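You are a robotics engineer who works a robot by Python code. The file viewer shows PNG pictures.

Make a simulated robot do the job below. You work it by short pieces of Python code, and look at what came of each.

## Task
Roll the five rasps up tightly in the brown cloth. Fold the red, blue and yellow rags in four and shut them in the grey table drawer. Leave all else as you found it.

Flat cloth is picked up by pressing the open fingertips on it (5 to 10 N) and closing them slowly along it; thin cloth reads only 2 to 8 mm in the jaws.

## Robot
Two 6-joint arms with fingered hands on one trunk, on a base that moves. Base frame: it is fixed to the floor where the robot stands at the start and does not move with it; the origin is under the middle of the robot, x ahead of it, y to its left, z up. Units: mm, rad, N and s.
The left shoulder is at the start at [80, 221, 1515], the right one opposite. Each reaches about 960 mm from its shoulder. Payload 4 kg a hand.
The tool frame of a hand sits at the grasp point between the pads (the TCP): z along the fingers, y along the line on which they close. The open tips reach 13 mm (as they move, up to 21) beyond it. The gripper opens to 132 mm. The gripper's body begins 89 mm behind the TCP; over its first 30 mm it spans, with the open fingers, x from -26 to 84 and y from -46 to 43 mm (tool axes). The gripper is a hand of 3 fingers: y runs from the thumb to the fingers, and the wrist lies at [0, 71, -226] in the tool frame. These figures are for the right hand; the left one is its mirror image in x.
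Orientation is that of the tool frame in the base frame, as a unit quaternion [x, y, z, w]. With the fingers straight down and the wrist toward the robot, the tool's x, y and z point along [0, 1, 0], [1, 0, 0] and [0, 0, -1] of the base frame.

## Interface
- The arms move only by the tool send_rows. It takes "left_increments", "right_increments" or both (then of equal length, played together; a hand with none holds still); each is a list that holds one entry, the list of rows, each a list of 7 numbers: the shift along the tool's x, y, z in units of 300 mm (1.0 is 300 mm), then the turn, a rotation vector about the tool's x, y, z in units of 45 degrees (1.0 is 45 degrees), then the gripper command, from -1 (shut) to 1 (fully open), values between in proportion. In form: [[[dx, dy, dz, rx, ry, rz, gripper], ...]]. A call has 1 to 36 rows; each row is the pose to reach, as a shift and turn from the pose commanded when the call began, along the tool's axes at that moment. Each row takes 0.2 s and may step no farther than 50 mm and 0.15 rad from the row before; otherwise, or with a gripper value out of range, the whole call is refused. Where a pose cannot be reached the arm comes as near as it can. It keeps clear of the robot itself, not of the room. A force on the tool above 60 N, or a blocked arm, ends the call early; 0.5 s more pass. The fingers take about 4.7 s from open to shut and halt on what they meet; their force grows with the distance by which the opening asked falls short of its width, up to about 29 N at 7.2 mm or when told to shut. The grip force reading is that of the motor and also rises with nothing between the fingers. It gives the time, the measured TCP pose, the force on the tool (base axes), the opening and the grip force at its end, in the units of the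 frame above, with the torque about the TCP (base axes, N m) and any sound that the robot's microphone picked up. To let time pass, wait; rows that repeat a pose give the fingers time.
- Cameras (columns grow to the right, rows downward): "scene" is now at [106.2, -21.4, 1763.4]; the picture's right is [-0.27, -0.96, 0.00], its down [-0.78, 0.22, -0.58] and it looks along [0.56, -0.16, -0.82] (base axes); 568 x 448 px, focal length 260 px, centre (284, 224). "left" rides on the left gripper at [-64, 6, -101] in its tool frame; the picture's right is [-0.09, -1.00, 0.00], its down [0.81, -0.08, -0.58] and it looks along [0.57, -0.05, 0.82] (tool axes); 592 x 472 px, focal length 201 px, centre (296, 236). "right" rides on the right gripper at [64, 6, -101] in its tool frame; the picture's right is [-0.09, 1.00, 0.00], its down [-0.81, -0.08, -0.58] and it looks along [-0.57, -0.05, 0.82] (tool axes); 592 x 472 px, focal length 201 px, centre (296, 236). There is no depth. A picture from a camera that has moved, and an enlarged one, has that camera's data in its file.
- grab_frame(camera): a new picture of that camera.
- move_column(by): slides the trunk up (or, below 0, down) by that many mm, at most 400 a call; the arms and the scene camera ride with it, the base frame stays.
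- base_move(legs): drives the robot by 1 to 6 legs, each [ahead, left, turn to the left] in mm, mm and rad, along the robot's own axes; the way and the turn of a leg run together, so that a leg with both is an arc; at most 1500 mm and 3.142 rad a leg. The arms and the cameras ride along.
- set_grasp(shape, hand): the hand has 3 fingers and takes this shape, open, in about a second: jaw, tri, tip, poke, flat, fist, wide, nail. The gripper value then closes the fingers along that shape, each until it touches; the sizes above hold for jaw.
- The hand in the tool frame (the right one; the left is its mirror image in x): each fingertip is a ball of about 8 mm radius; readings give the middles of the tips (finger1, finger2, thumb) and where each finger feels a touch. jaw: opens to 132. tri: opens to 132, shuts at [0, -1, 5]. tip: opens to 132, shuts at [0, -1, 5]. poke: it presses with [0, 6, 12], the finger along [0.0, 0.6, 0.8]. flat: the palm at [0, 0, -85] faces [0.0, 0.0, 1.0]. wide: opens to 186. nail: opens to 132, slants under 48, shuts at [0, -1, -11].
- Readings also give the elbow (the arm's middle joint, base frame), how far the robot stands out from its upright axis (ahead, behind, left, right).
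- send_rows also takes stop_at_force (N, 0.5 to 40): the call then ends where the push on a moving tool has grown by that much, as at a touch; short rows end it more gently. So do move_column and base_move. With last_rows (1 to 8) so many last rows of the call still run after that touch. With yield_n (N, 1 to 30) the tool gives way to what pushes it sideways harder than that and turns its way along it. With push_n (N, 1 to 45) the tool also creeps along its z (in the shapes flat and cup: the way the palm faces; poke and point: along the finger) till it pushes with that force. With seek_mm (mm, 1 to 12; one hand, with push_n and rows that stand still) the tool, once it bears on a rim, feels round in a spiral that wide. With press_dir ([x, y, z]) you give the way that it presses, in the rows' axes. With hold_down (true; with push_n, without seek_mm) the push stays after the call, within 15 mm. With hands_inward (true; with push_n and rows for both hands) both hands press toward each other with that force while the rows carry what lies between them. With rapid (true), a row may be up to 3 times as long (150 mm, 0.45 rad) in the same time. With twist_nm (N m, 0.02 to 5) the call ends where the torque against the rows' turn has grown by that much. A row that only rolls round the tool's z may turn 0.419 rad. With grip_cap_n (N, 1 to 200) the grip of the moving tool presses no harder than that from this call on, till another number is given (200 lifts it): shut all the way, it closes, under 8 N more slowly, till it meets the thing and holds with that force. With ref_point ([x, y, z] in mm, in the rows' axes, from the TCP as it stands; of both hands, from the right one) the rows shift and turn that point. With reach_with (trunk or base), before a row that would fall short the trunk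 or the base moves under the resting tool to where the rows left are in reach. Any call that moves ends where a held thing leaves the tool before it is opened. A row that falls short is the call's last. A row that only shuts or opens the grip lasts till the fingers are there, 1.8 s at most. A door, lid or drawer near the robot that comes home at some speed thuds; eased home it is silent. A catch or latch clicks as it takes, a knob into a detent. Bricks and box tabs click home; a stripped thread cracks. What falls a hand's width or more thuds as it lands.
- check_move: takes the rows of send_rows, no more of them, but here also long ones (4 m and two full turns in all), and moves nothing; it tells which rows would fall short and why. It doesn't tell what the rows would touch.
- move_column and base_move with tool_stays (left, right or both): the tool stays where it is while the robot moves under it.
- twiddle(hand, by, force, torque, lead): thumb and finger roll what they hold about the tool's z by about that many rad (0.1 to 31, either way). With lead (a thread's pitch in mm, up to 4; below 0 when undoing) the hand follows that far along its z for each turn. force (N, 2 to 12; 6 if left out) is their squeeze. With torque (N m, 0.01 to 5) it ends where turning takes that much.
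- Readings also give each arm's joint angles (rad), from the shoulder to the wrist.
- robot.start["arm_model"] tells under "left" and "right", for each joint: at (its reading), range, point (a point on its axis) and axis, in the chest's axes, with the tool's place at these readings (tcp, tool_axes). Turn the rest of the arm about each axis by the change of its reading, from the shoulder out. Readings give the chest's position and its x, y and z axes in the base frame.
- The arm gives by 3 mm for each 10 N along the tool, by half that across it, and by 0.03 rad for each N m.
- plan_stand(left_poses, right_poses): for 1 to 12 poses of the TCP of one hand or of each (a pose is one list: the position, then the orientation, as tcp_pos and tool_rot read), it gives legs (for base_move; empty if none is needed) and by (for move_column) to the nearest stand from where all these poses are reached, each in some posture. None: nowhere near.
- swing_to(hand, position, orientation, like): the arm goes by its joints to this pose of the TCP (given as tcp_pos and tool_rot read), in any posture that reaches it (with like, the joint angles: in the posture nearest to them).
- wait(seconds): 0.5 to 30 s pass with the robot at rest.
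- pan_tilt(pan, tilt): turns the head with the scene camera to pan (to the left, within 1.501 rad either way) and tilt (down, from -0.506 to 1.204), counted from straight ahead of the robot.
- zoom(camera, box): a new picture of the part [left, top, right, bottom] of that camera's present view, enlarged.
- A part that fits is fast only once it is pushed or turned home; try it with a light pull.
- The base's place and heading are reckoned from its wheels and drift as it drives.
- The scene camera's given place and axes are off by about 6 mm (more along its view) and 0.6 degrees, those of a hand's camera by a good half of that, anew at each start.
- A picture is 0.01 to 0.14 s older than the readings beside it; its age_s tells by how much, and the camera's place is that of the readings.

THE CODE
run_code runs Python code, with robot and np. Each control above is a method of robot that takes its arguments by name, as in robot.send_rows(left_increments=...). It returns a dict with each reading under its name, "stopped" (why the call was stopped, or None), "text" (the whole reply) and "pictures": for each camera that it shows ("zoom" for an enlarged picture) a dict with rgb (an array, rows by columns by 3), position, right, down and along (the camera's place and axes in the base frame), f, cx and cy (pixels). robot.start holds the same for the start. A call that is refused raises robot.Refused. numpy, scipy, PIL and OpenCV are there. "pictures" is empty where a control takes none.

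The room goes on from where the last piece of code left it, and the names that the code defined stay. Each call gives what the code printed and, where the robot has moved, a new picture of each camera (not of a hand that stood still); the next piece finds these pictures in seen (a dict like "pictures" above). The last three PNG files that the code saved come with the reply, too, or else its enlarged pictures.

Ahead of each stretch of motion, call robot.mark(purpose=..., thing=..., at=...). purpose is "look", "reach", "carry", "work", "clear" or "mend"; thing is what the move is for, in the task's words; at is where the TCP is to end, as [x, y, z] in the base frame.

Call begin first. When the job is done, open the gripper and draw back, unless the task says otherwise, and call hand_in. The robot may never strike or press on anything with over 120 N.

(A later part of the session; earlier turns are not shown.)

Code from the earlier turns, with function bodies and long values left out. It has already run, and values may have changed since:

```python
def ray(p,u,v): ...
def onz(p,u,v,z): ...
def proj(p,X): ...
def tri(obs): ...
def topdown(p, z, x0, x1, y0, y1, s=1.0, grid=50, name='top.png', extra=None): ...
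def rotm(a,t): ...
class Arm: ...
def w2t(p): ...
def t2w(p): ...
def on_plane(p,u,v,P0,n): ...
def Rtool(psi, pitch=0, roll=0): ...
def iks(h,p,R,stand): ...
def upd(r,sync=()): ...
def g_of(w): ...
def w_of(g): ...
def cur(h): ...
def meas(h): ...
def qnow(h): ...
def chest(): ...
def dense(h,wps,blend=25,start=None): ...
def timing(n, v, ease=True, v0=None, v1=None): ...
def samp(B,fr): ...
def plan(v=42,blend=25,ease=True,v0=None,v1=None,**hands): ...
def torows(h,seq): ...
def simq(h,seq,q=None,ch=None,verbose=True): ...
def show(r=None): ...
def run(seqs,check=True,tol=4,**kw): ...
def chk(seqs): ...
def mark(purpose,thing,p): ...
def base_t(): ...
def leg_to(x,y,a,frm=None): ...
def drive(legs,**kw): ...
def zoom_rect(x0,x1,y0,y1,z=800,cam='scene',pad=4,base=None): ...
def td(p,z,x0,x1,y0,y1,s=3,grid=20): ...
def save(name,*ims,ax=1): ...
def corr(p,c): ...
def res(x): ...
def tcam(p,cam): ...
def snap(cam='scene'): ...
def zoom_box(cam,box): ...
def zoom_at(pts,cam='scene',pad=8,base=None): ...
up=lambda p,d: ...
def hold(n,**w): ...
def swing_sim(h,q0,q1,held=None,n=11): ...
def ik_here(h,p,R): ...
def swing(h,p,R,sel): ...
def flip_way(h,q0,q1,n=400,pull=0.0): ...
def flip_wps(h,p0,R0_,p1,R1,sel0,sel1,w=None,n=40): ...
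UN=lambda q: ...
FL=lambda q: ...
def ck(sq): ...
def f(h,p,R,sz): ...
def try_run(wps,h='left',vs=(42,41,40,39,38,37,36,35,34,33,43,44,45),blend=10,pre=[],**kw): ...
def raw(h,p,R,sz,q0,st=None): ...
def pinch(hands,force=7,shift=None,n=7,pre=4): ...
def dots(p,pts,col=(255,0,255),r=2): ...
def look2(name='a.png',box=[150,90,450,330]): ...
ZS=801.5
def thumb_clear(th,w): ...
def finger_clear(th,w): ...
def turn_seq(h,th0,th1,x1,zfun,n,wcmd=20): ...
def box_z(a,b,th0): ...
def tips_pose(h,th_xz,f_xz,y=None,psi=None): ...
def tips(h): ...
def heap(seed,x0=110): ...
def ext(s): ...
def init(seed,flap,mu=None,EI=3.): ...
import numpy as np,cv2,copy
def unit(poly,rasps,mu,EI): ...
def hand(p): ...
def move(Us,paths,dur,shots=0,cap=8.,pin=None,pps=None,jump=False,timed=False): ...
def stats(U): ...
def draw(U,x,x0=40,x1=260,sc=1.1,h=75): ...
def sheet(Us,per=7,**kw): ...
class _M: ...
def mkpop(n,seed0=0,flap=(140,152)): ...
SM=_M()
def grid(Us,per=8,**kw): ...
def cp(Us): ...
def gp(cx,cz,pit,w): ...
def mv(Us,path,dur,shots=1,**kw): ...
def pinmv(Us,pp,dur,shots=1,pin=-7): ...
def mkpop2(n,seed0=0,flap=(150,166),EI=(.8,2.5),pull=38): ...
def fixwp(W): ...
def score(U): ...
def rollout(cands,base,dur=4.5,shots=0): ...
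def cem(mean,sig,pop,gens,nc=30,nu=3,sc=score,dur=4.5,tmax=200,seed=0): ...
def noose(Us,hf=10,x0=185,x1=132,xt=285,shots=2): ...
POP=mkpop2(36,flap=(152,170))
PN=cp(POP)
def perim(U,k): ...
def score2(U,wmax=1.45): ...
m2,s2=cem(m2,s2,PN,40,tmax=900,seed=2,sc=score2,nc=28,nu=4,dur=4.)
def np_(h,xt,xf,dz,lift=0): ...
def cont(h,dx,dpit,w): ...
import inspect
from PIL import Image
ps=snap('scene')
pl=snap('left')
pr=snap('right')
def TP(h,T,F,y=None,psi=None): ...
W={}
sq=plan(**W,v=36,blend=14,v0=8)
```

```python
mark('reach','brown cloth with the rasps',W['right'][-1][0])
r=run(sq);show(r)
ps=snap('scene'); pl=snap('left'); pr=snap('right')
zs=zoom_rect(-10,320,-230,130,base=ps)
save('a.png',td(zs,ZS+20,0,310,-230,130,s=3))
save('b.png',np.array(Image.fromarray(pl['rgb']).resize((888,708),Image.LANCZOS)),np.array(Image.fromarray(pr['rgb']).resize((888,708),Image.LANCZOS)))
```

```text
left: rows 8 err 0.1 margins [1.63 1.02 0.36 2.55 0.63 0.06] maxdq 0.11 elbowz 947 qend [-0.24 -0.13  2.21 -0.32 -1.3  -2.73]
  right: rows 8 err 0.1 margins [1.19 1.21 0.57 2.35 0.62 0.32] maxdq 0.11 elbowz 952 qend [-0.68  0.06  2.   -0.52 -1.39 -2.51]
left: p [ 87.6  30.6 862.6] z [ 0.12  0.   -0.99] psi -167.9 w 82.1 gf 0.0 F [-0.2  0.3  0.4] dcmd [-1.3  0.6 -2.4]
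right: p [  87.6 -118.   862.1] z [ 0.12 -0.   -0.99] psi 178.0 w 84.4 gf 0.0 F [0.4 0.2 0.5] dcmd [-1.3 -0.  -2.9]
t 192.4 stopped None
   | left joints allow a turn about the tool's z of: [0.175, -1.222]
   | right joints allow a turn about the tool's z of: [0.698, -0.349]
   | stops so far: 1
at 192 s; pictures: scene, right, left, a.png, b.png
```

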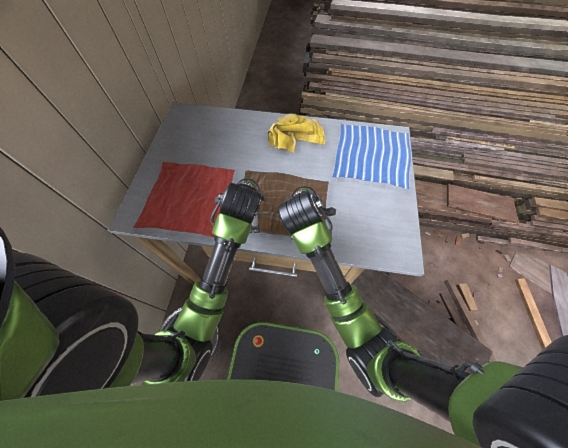

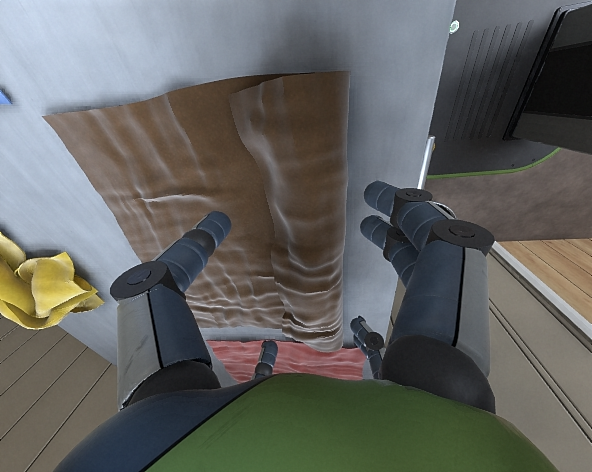

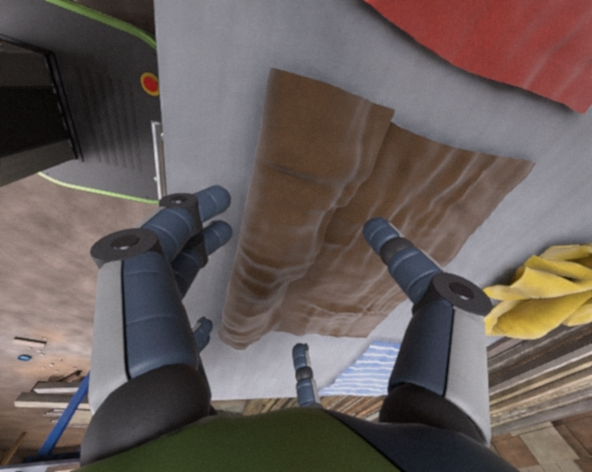

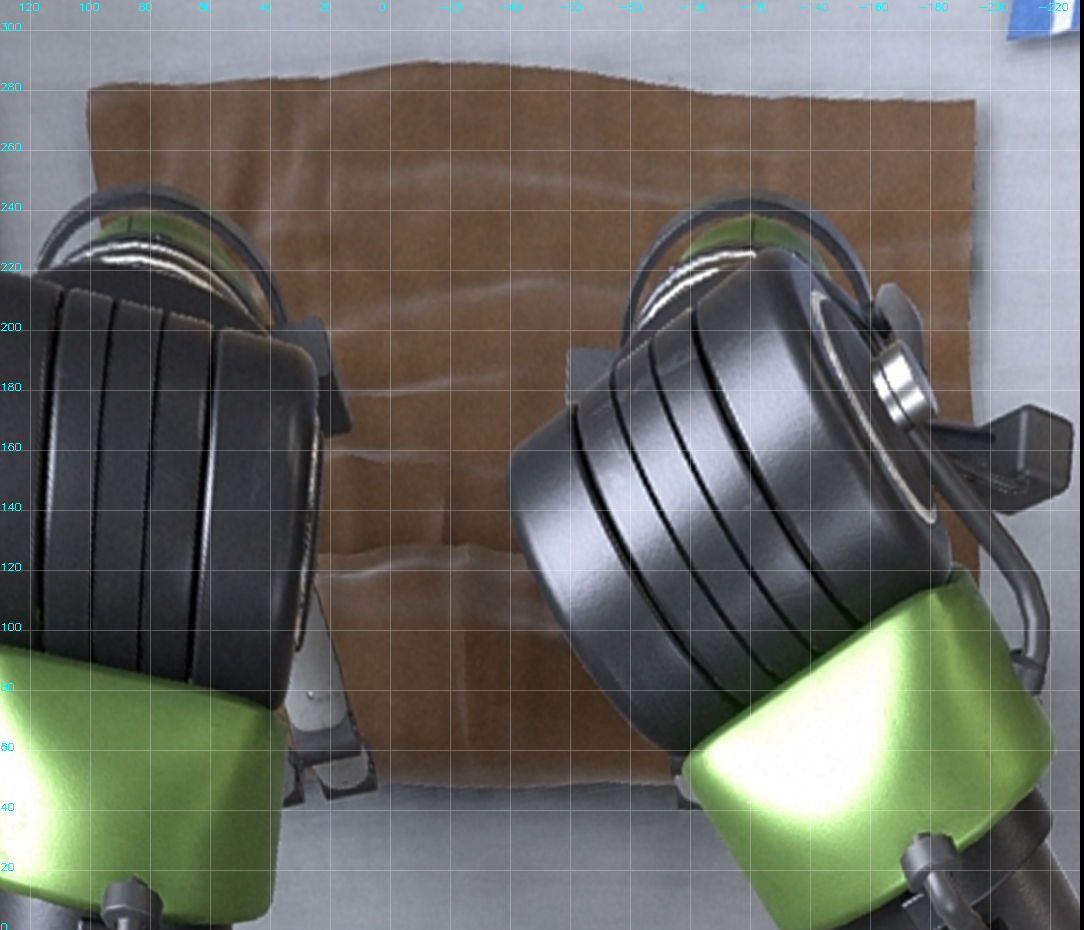

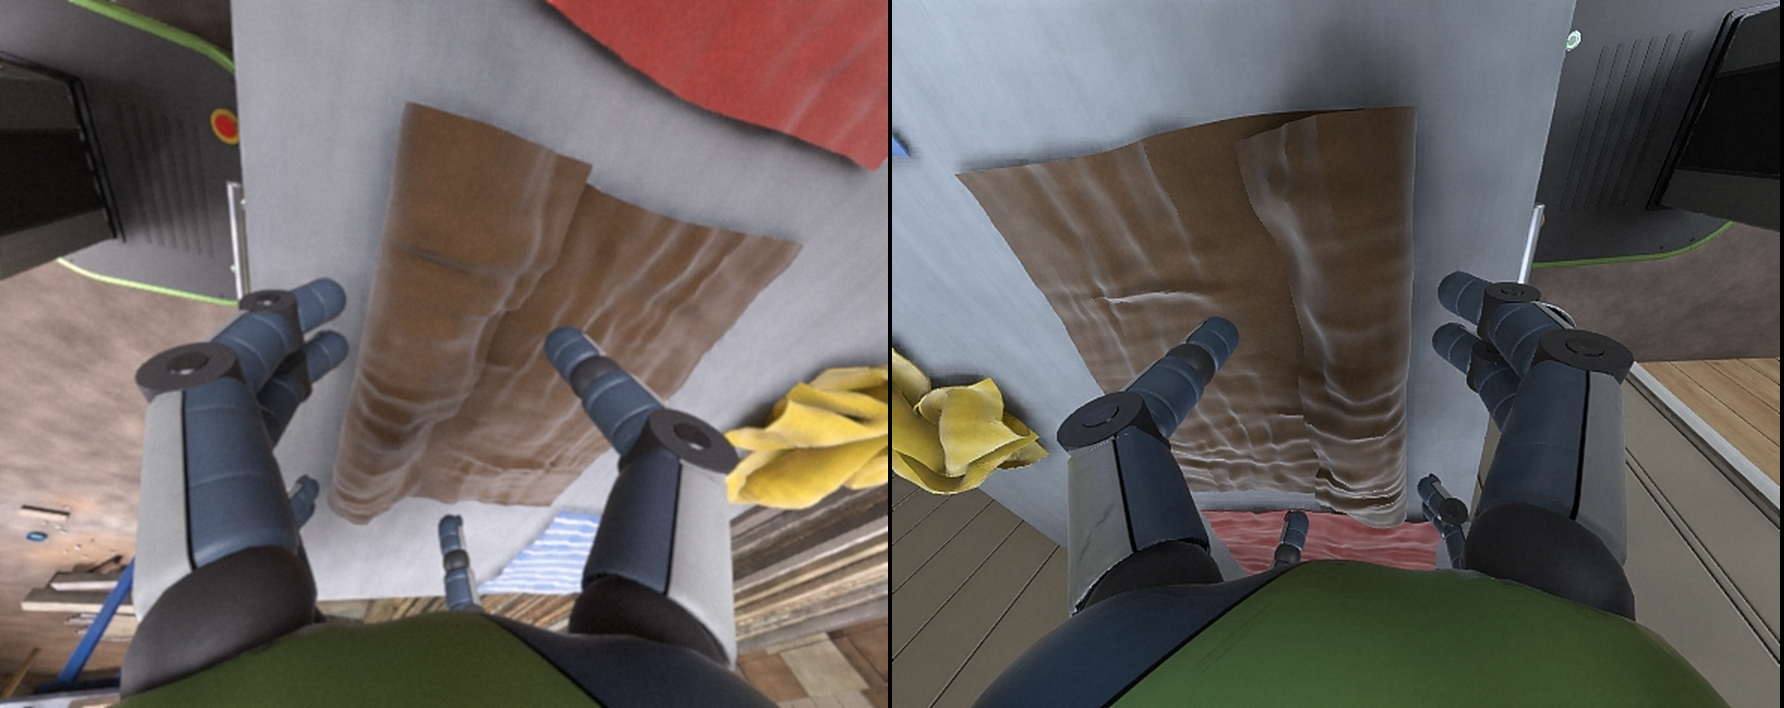

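```python
al=zoom_box('left',[180,50,420,370]);ar=zoom_box('right',[180,50,420,370])
save('a.png',td(al,ZS+3,20,200,-215,120,s=3.5),td(ar,ZS+3,20,200,-215,120,s=3.5),ax=0)
save('b.png',al['rgb'],ar['rgb'])
print(al['position'],ar['position'],al['rgb'].shape)
```

```text
[ 57.05  92.44 960.45] [  67.68 -182.87  963.99] (472, 592, 3)
at 192 s; pictures: a.png, b.png
```

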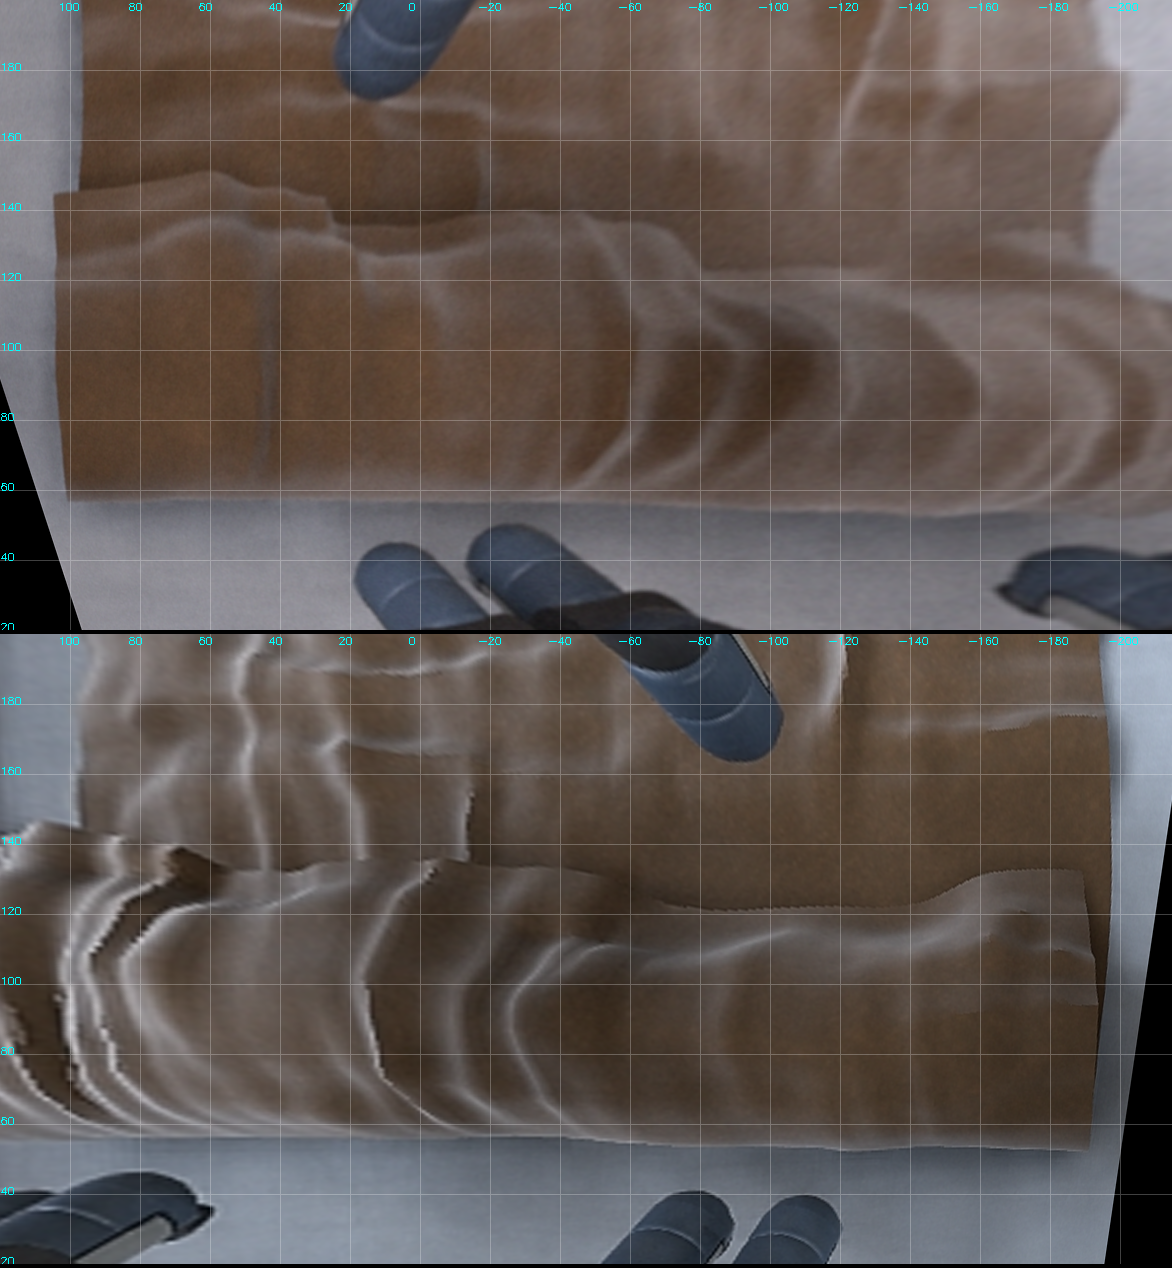

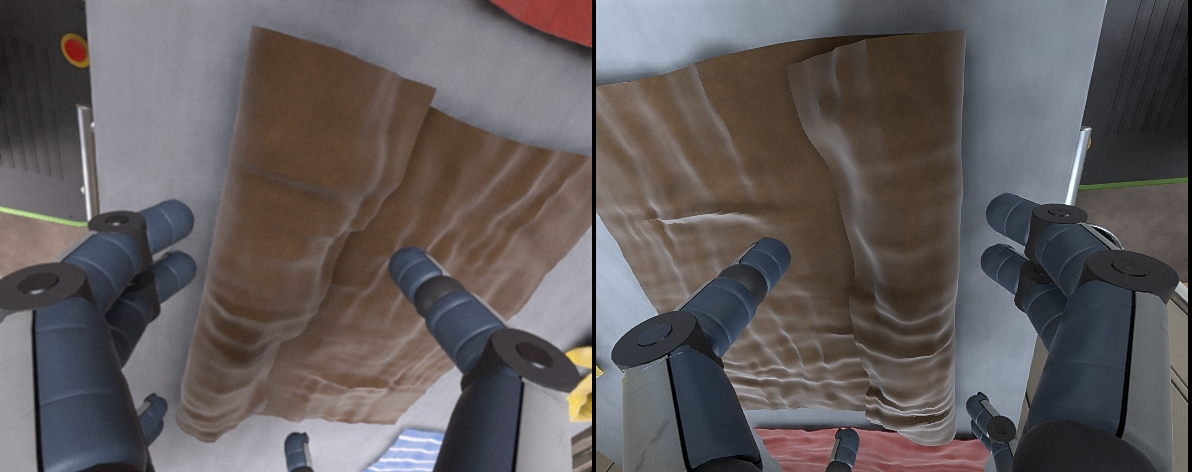

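```python
sh={'left':3,'right':0}
def ST_(h,T,F): return TP(h,(T[0]+sh[h],T[1]),(F[0]+sh[h],F[1]))
W={h:[ST_(h,(128,36),(36,9.5)),ST_(h,(123,26),(47,10)),ST_(h,(118,18),(59,13))] for h in('left','right')}
s1=plan(**{h:W[h][:1] for h in W},v=22,blend=5)
sq={}
for h in W:
    a,b,c=W[h]
    B=dense(h,[b,c],blend=3,start=a);sq[h]=s1[h]+samp(B,np.arange(1,10)/9)+[c]
print(ck(sq))
mark('work','roll the rasps up in the brown cloth',W['right'][-1][0])
r=run(sq);show(r)
for h in W: print(h,tips(h)-[0,0,ZS])
al,ar=look2('b.png',[170,90,430,370])
```

```text
every row is in reach
  left: rows 15 err 0.0 margins [1.6  0.88 0.36 2.45 0.75 0.29] maxdq 0.08 elbowz 947 qend [-0.23 -0.13  2.09 -0.31 -1.24 -2.71]
  right: rows 15 err 0.0 margins [1.12 1.1  0.57 2.19 0.65 0.52] maxdq 0.06 elbowz 947 qend [-0.67  0.05  1.9  -0.49 -1.32 -2.47]
left: p [ 88.   30.4 819.7] z [ 0.06  0.   -1.  ] psi -168.3 w 45.7 gf 9.8 F [-0.6  0.2  2.7] dcmd [-2.6  0.4 -1.8]
right: p [  85.3 -118.6  819.6] z [ 0.07 -0.   -1.  ] psi 178.2 w 40.0 gf 1.2 F [1.  0.9 2.7] dcmd [-2.4 -0.6 -1.9]
t 196.0 stopped None
   | left_touch: [-, -, [-0.4, -22.2, 3.0]]
   | right_touch: [-, -, [-4.0, -27.2, 11.7]]
   | left joints allow a turn about the tool's z of: [0.175, -1.222]
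   | right joints allow a turn about the tool's z of: [0.698, -0.349]
   | stops so far: 1
left [[ 58.   36.   11. ]
 [ 58.3  11.5  12.2]
 [118.2  35.9  15.2]]
right [[  59.7 -130.    12.2]
 [  58.2 -106.1   11.7]
 [ 112.9 -120.1   17.1]]
at 196 s; pictures: scene, right, left, b.png
```

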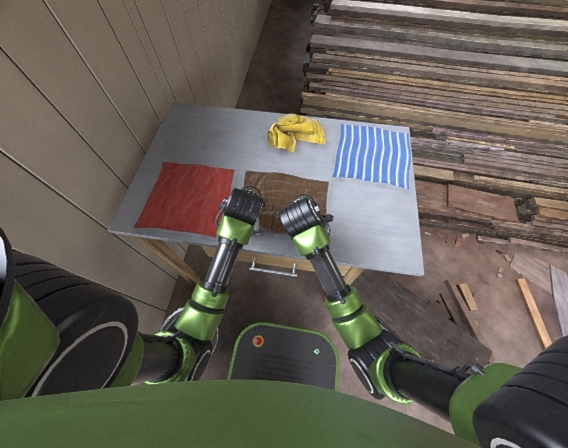

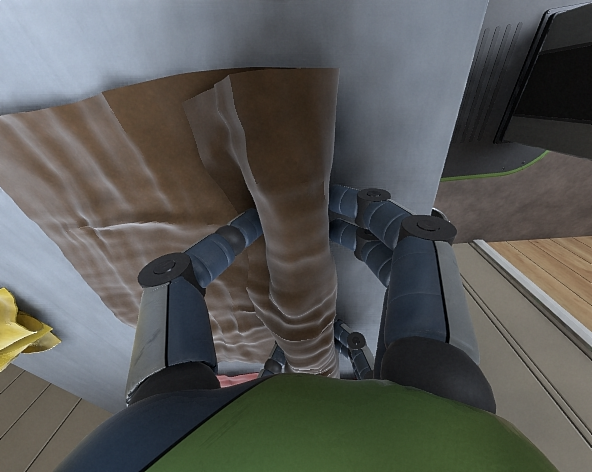

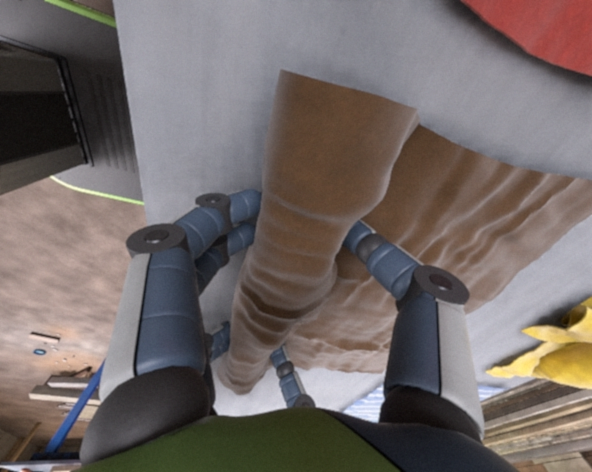

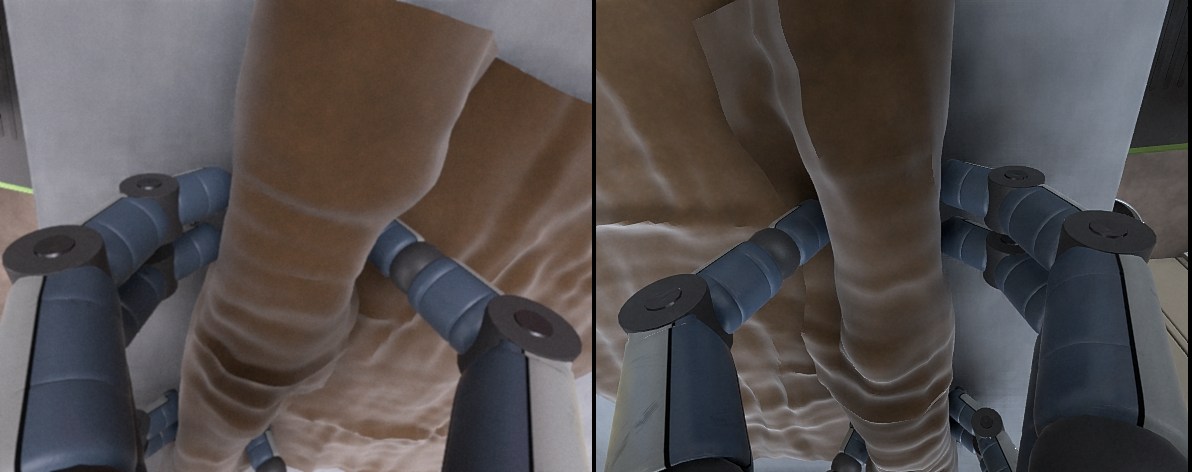

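```python
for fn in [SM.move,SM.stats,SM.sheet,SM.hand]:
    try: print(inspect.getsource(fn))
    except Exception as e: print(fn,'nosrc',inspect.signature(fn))
print(len(PN),len(POP))
Us=rollout([m2],PN[:6],shots=9)
im=SM.sheet(Us); print(type(im),getattr(im,'shape',None))
if im is not None: Image.fromarray(im).save('a.png')
```

```text
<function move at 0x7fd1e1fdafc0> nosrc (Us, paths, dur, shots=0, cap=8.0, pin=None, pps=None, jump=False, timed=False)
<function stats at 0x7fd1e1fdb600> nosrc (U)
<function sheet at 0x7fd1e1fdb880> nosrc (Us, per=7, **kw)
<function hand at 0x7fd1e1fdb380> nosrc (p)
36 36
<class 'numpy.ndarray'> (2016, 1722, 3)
at 196 s; pictures: none, as the robot has not moved
```

View a.png

```text
The path a.png is not an absolute path, it should start with `/`. Maybe you meant /a.png?
```

```python
im=SM.sheet(Us[:3],per=11);print(im.shape)
Image.fromarray(im).resize((im.shape[1]*3//4,im.shape[0]*3//4),Image.LANCZOS).save('a.png')
```

```text
(504, 2706, 3)
at 196 s; pictures: none, as the robot has not moved
```

```python
im=SM.sheet(Us[:3],per=6);print(im.shape)
Image.fromarray(im).save('a.png')
```

```text
(1008, 1476, 3)
at 196 s; pictures: a.png
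```

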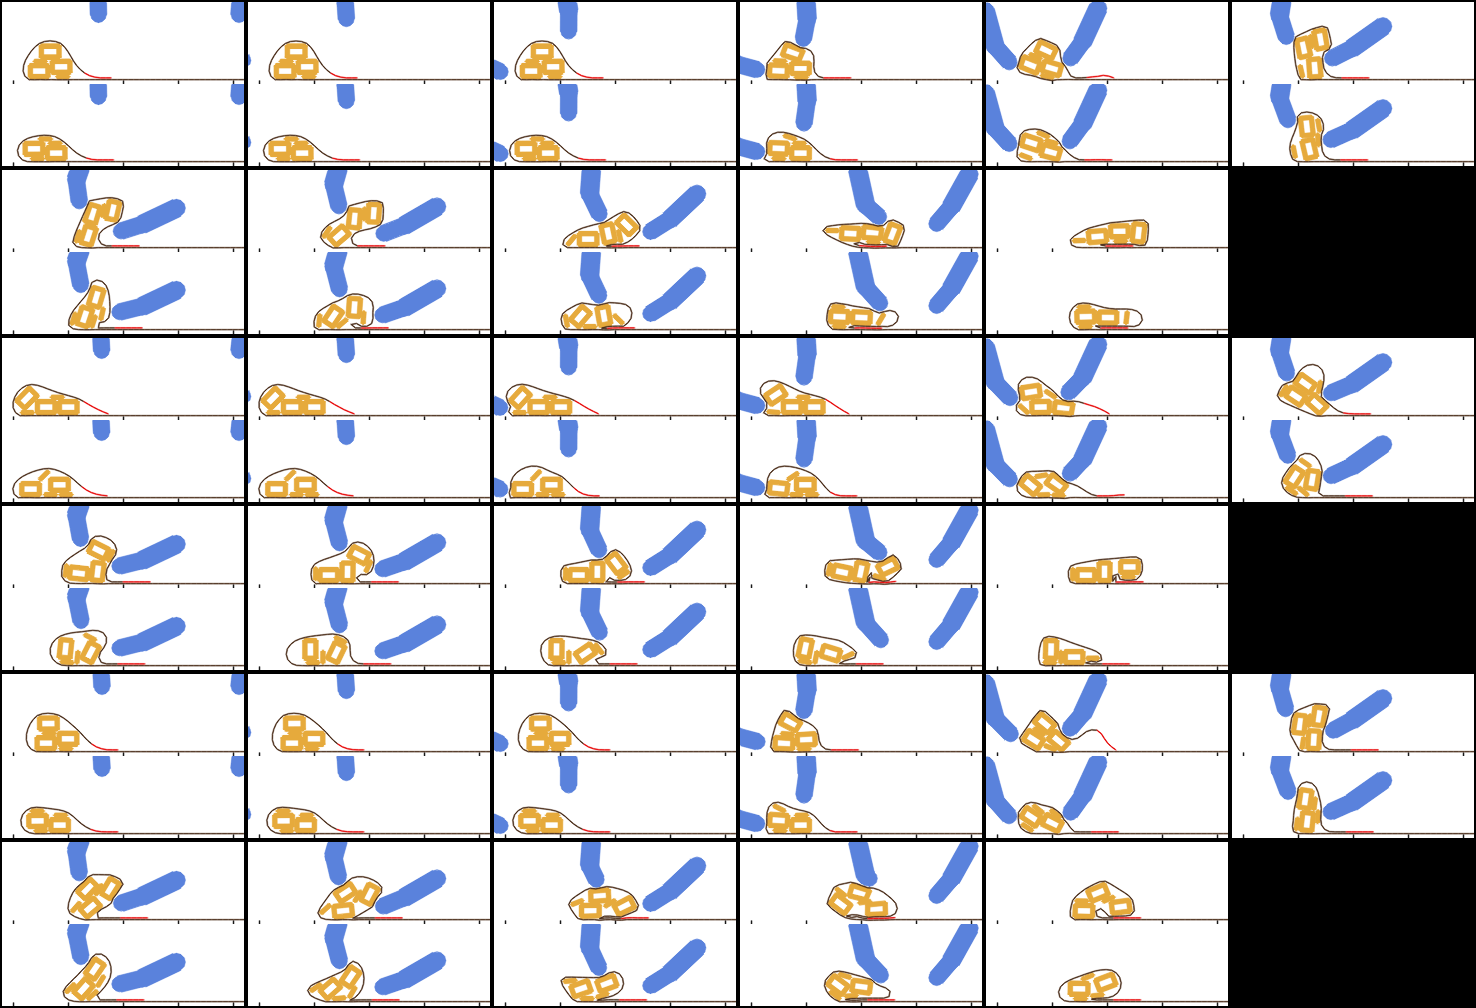

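```python
W={h:[ST_(h,(135,22),(98,43)),ST_(h,(158,16),(123,43))] for h in('left','right')}
sq=plan(**W,v=20,blend=6)
print(ck(sq))
mark('work','roll the rasps up in the brown cloth',W['right'][-1][0])
r=run(sq);show(r)
for h in W: print(h,tips(h)-[0,0,ZS])
al,ar=look2('b.png',[150,70,450,390])
```

```text
every row is in reach
  left: rows 15 err 0.0 margins [1.65 1.04 0.49 2.57 0.19 0.12] maxdq 0.10 elbowz 947 qend [-0.13  0.46  1.37 -0.14 -1.82 -2.88]
  right: rows 15 err 0.0 margins [1.21 1.22 0.68 2.4  0.28 0.31] maxdq 0.10 elbowz 952 qend [-0.42  0.59  1.16 -0.04 -1.72 -2.7 ]
left: p [144.   30.1 831.5] z [-0.63  0.   -0.78] psi -164.9 w 31.7 gf 10.2 F [ 2.2 -3.   1.8] dcmd [-1.9  0.1 -3.4]
right: p [ 141.2 -118.5  833. ] z [-0.63 -0.   -0.78] psi 177.1 w 37.4 gf 10.0 F [-0.3 -0.8  6.6] dcmd [-1.7 -0.5 -1.9]
t 199.7 stopped None
   | left_touch: [-, [14.1, 28.8, -9.2], [0.3, -14.3, 7.3]]
   | right_touch: [[7.4, 22.8, 13.2], -, [-1.4, -23.3, 11.6]]
   | left joints allow a turn about the tool's z of: [0.175, -0.698]
   | right joints allow a turn about the tool's z of: [0.698, -0.349]
   | stops so far: 1
left [[125.4  37.4  40.4]
 [124.2  12.4  40.2]
 [157.4  33.6  17. ]]
right [[ 119.3 -129.6   43.4]
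 [ 113.7 -104.7   46.4]
 [ 157.5 -119.6   15.4]]
at 200 s; pictures: scene, right, left, b.png
```

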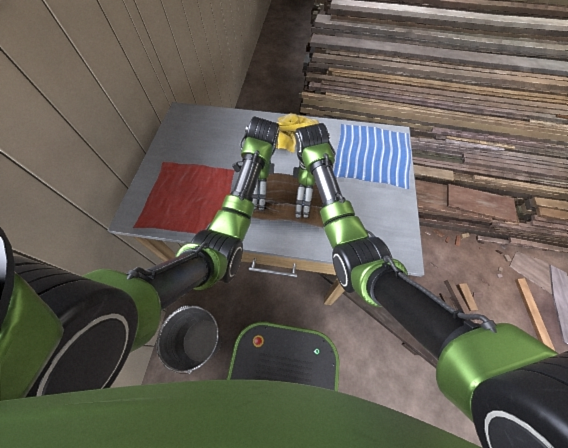

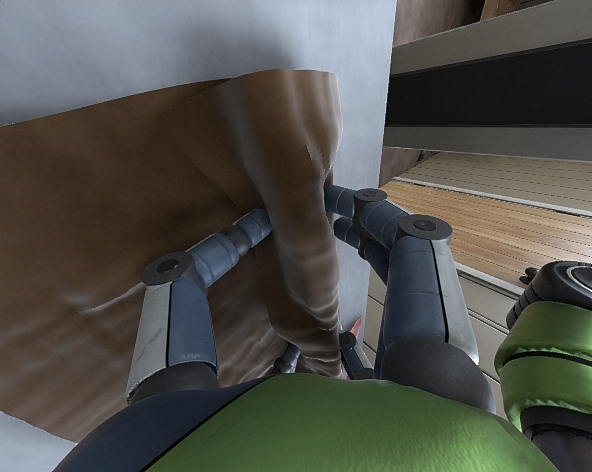

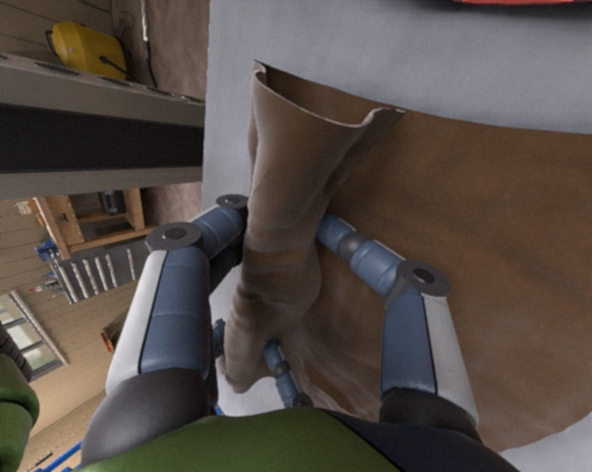

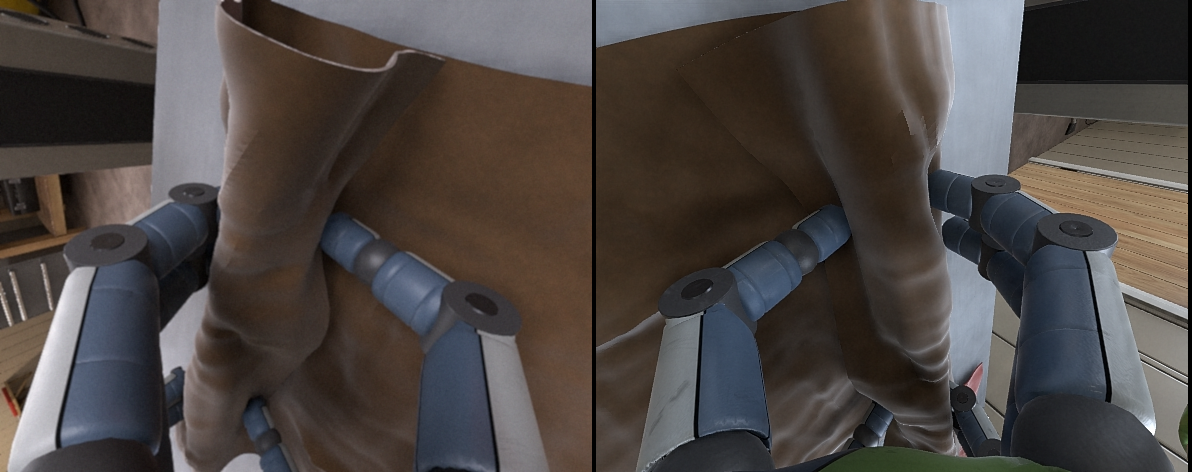

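```python
W={'left':[TP('left',(182,14),(134,35)),TP('left',(226,22),(172,32))],
   'right':[TP('right',(181,14),(129,39)),TP('right',(224,22),(168,35))]}
sq=plan(**W,v=12,blend=6)
print(ck(sq))
mark('work','roll the rasps up in the brown cloth',W['right'][-1][0])
r=run(sq,stop_at_force=25);show(r)
for h in W: print(h,tips(h)-[0,0,ZS])
al,ar=look2('b.png',[150,70,450,390])
```

```text
every row is in reach
  left: rows 16 err 0.0 margins [1.72 1.47 0.94 2.66 0.2  0.12] maxdq 0.03 elbowz 978 qend [-0.15  0.31  1.63 -0.21 -1.46 -2.83]
  right: rows 16 err 0.0 margins [1.41 1.58 1.14 2.64 0.29 0.31] maxdq 0.03 elbowz 1006 qend [-0.46  0.47  1.4  -0.22 -1.45 -2.67]
left: p [197.2  30.2 827.5] z [-0.21  0.01 -0.98] psi -168.0 w 38.2 gf 0.1 F [ 0.2 -1.   0.1] dcmd [-2.2  0.2 -5.6]
right: p [ 195.5 -118.2  831.3] z [-0.25 -0.   -0.97] psi 177.6 w 34.0 gf 0.9 F [ 0.8 -0.4  6.1] dcmd [-1.  -0.2 -3.3]
t 204.7 stopped None
   | right_touch: [-, -, [0.9, -23.0, 11.7]]
   | left joints allow a turn about the tool's z of: [0.175, -1.222]
   | right joints allow a turn about the tool's z of: [0.873, -0.349]
   | stops so far: 1
left [[169.2  36.7  27.2]
 [173.6  13.8  26.1]
 [222.6  36.4  16.2]]
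right [[ 171.1 -129.1   31.2]
 [ 170.5 -105.5   30.9]
 [ 220.9 -119.3   19.4]]
at 205 s; pictures: scene, right, left, b.png
```

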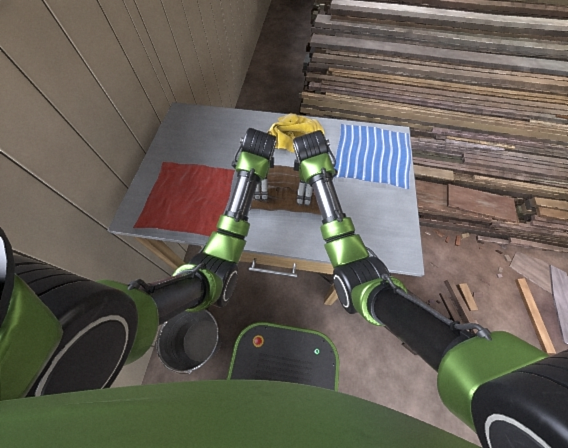

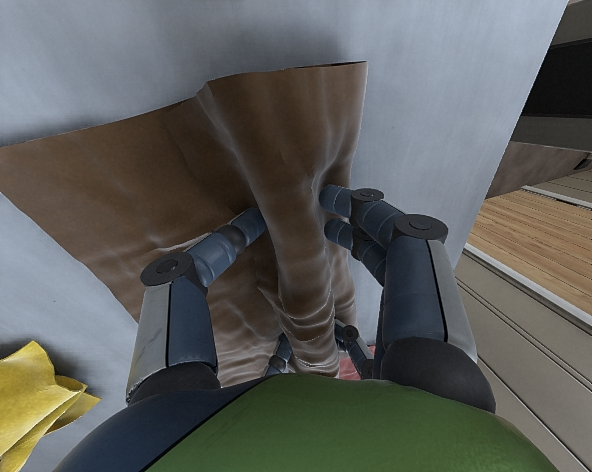

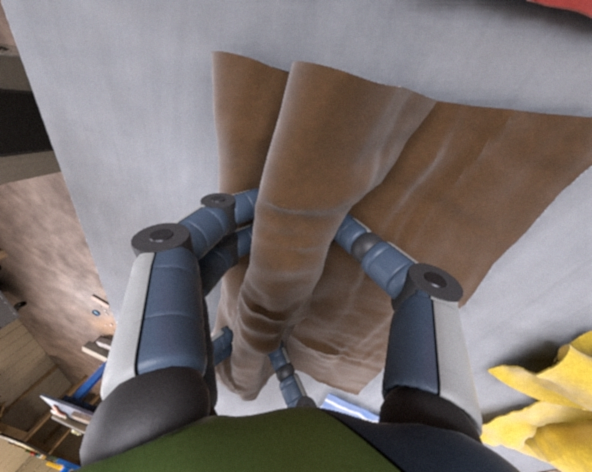

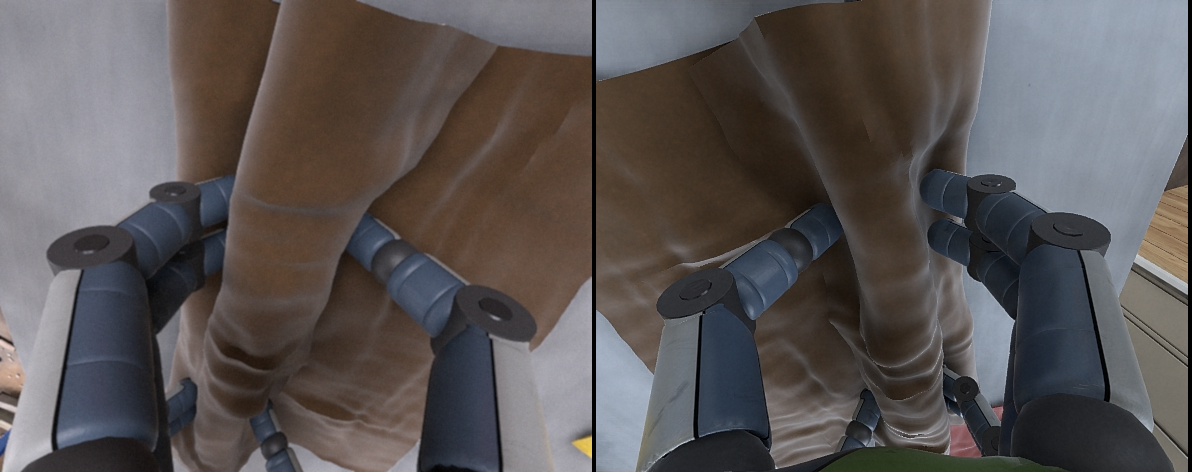

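```python
pl=snap('left');pr=snap('right');ps=snap('scene')
zs=zoom_rect(80,320,-230,130,base=ps)
al=zoom_box('left',[170,30,500,400]);ar=zoom_box('right',[90,30,420,400])
save('a.png',td(al,ZS+3,100,310,-215,120,s=3.2),td(ar,ZS+3,100,310,-215,120,s=3.2),ax=0)
save('b.png',np.array(Image.fromarray(zs['rgb']).resize((1136,896),Image.LANCZOS)))
a1=zoom_box('left',[200,30,480,250]);a2=zoom_box('right',[120,30,400,250])
a3=zoom_box('left',[200,270,400,430]);a4=zoom_box('right',[220,260,400,400])
Image.fromarray(np.vstack([np.hstack([a1['rgb'],a2['rgb']]),np.hstack([a3['rgb'],a4['rgb']])])).save('c.png')
```

```text
at 205 s; pictures: a.png, b.png, c.png
```

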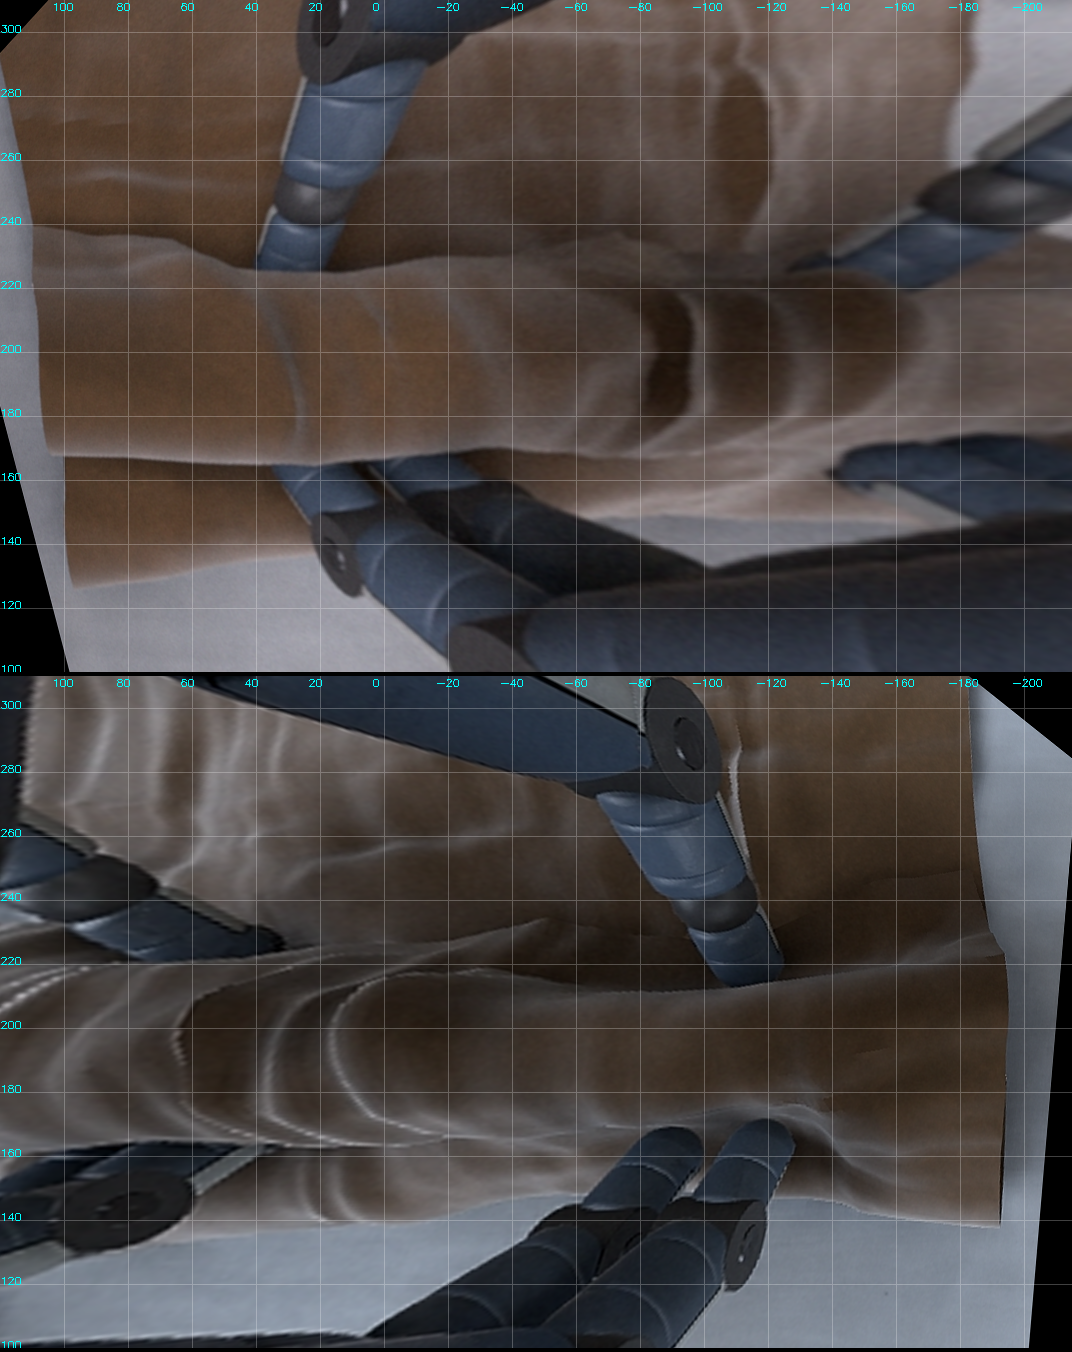

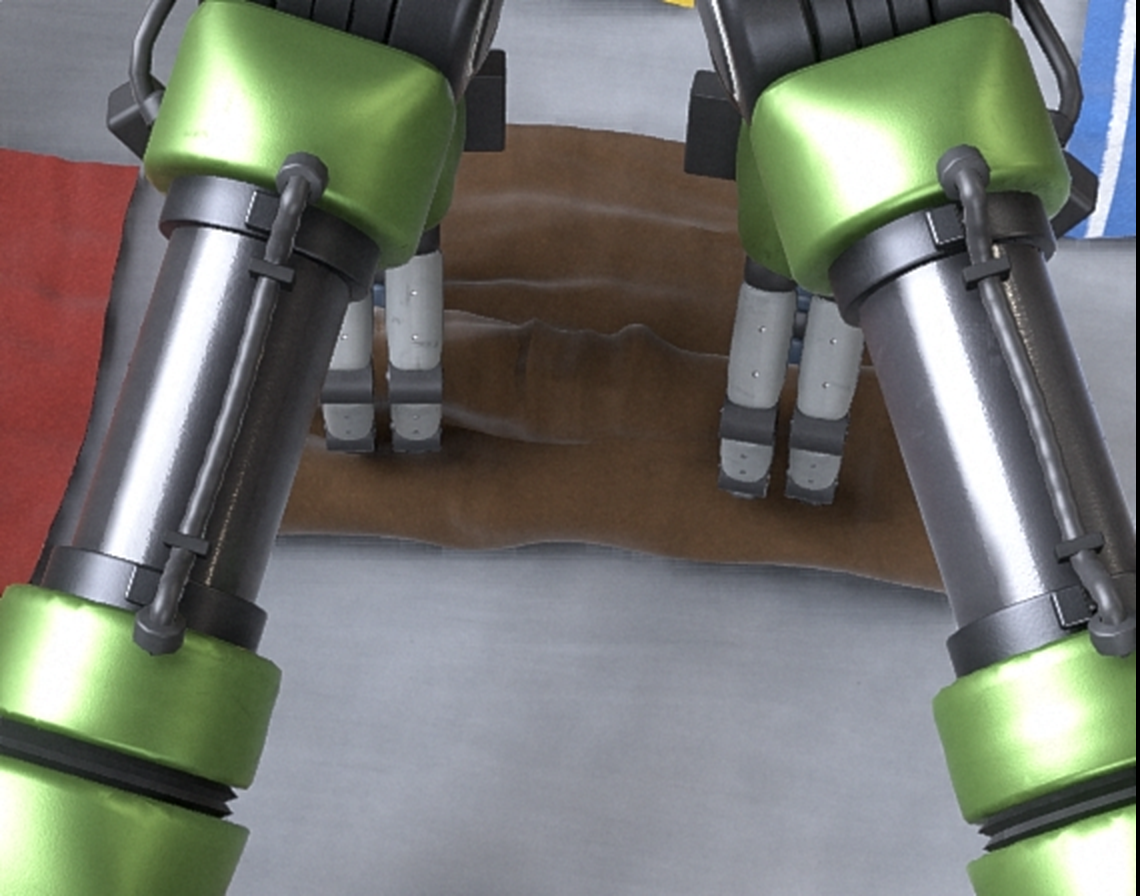

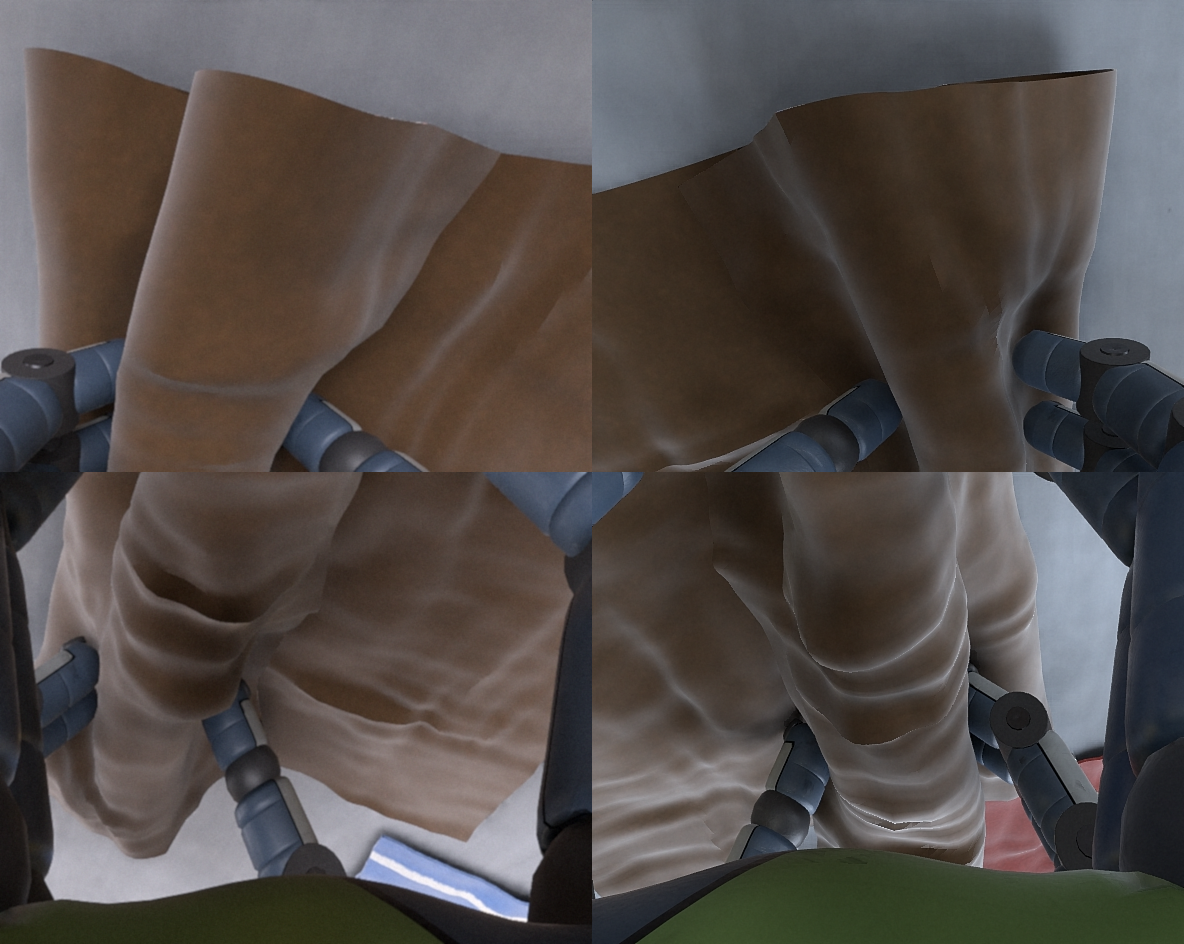

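```python
print(SM.DS,SM.NC)
U=PN[0];print({k:(getattr(v,'shape',None) or (v if np.isscalar(v) else type(v))) for k,v in U.items()})
print(SM.stats(U))
save('a.png',td(zoom_rect(80,360,-230,130,base=ps),ZS+2,100,360,-230,130,s=3))
```

```text
5.0 69
{'z': (180,), 'r': (180,), 'ty': (180,), 'body': (180,), 'm': (180,), 'w': (180,), 'sec': (180,), 'seg': (169, 2), 'spr': (171, 3), 'cl': (2, 69), 'ra': (2, 5), 'rb': (2, 5), 'fi': (12,), 'mu': <class 'dict'>, 'EI': 1.278627517691148, 'pose': (4,), 'fr': <class 'list'>, 'fmax': np.float64(3.867804358703352)}
[[ 63.35 103.38  33.43   1.04  58.83 114.69  36.01 284.27   1.  ]
 [ 58.66  98.82  23.47   1.03  53.74 111.73  24.76 287.91   1.  ]]
at 205 s; pictures: a.png
```

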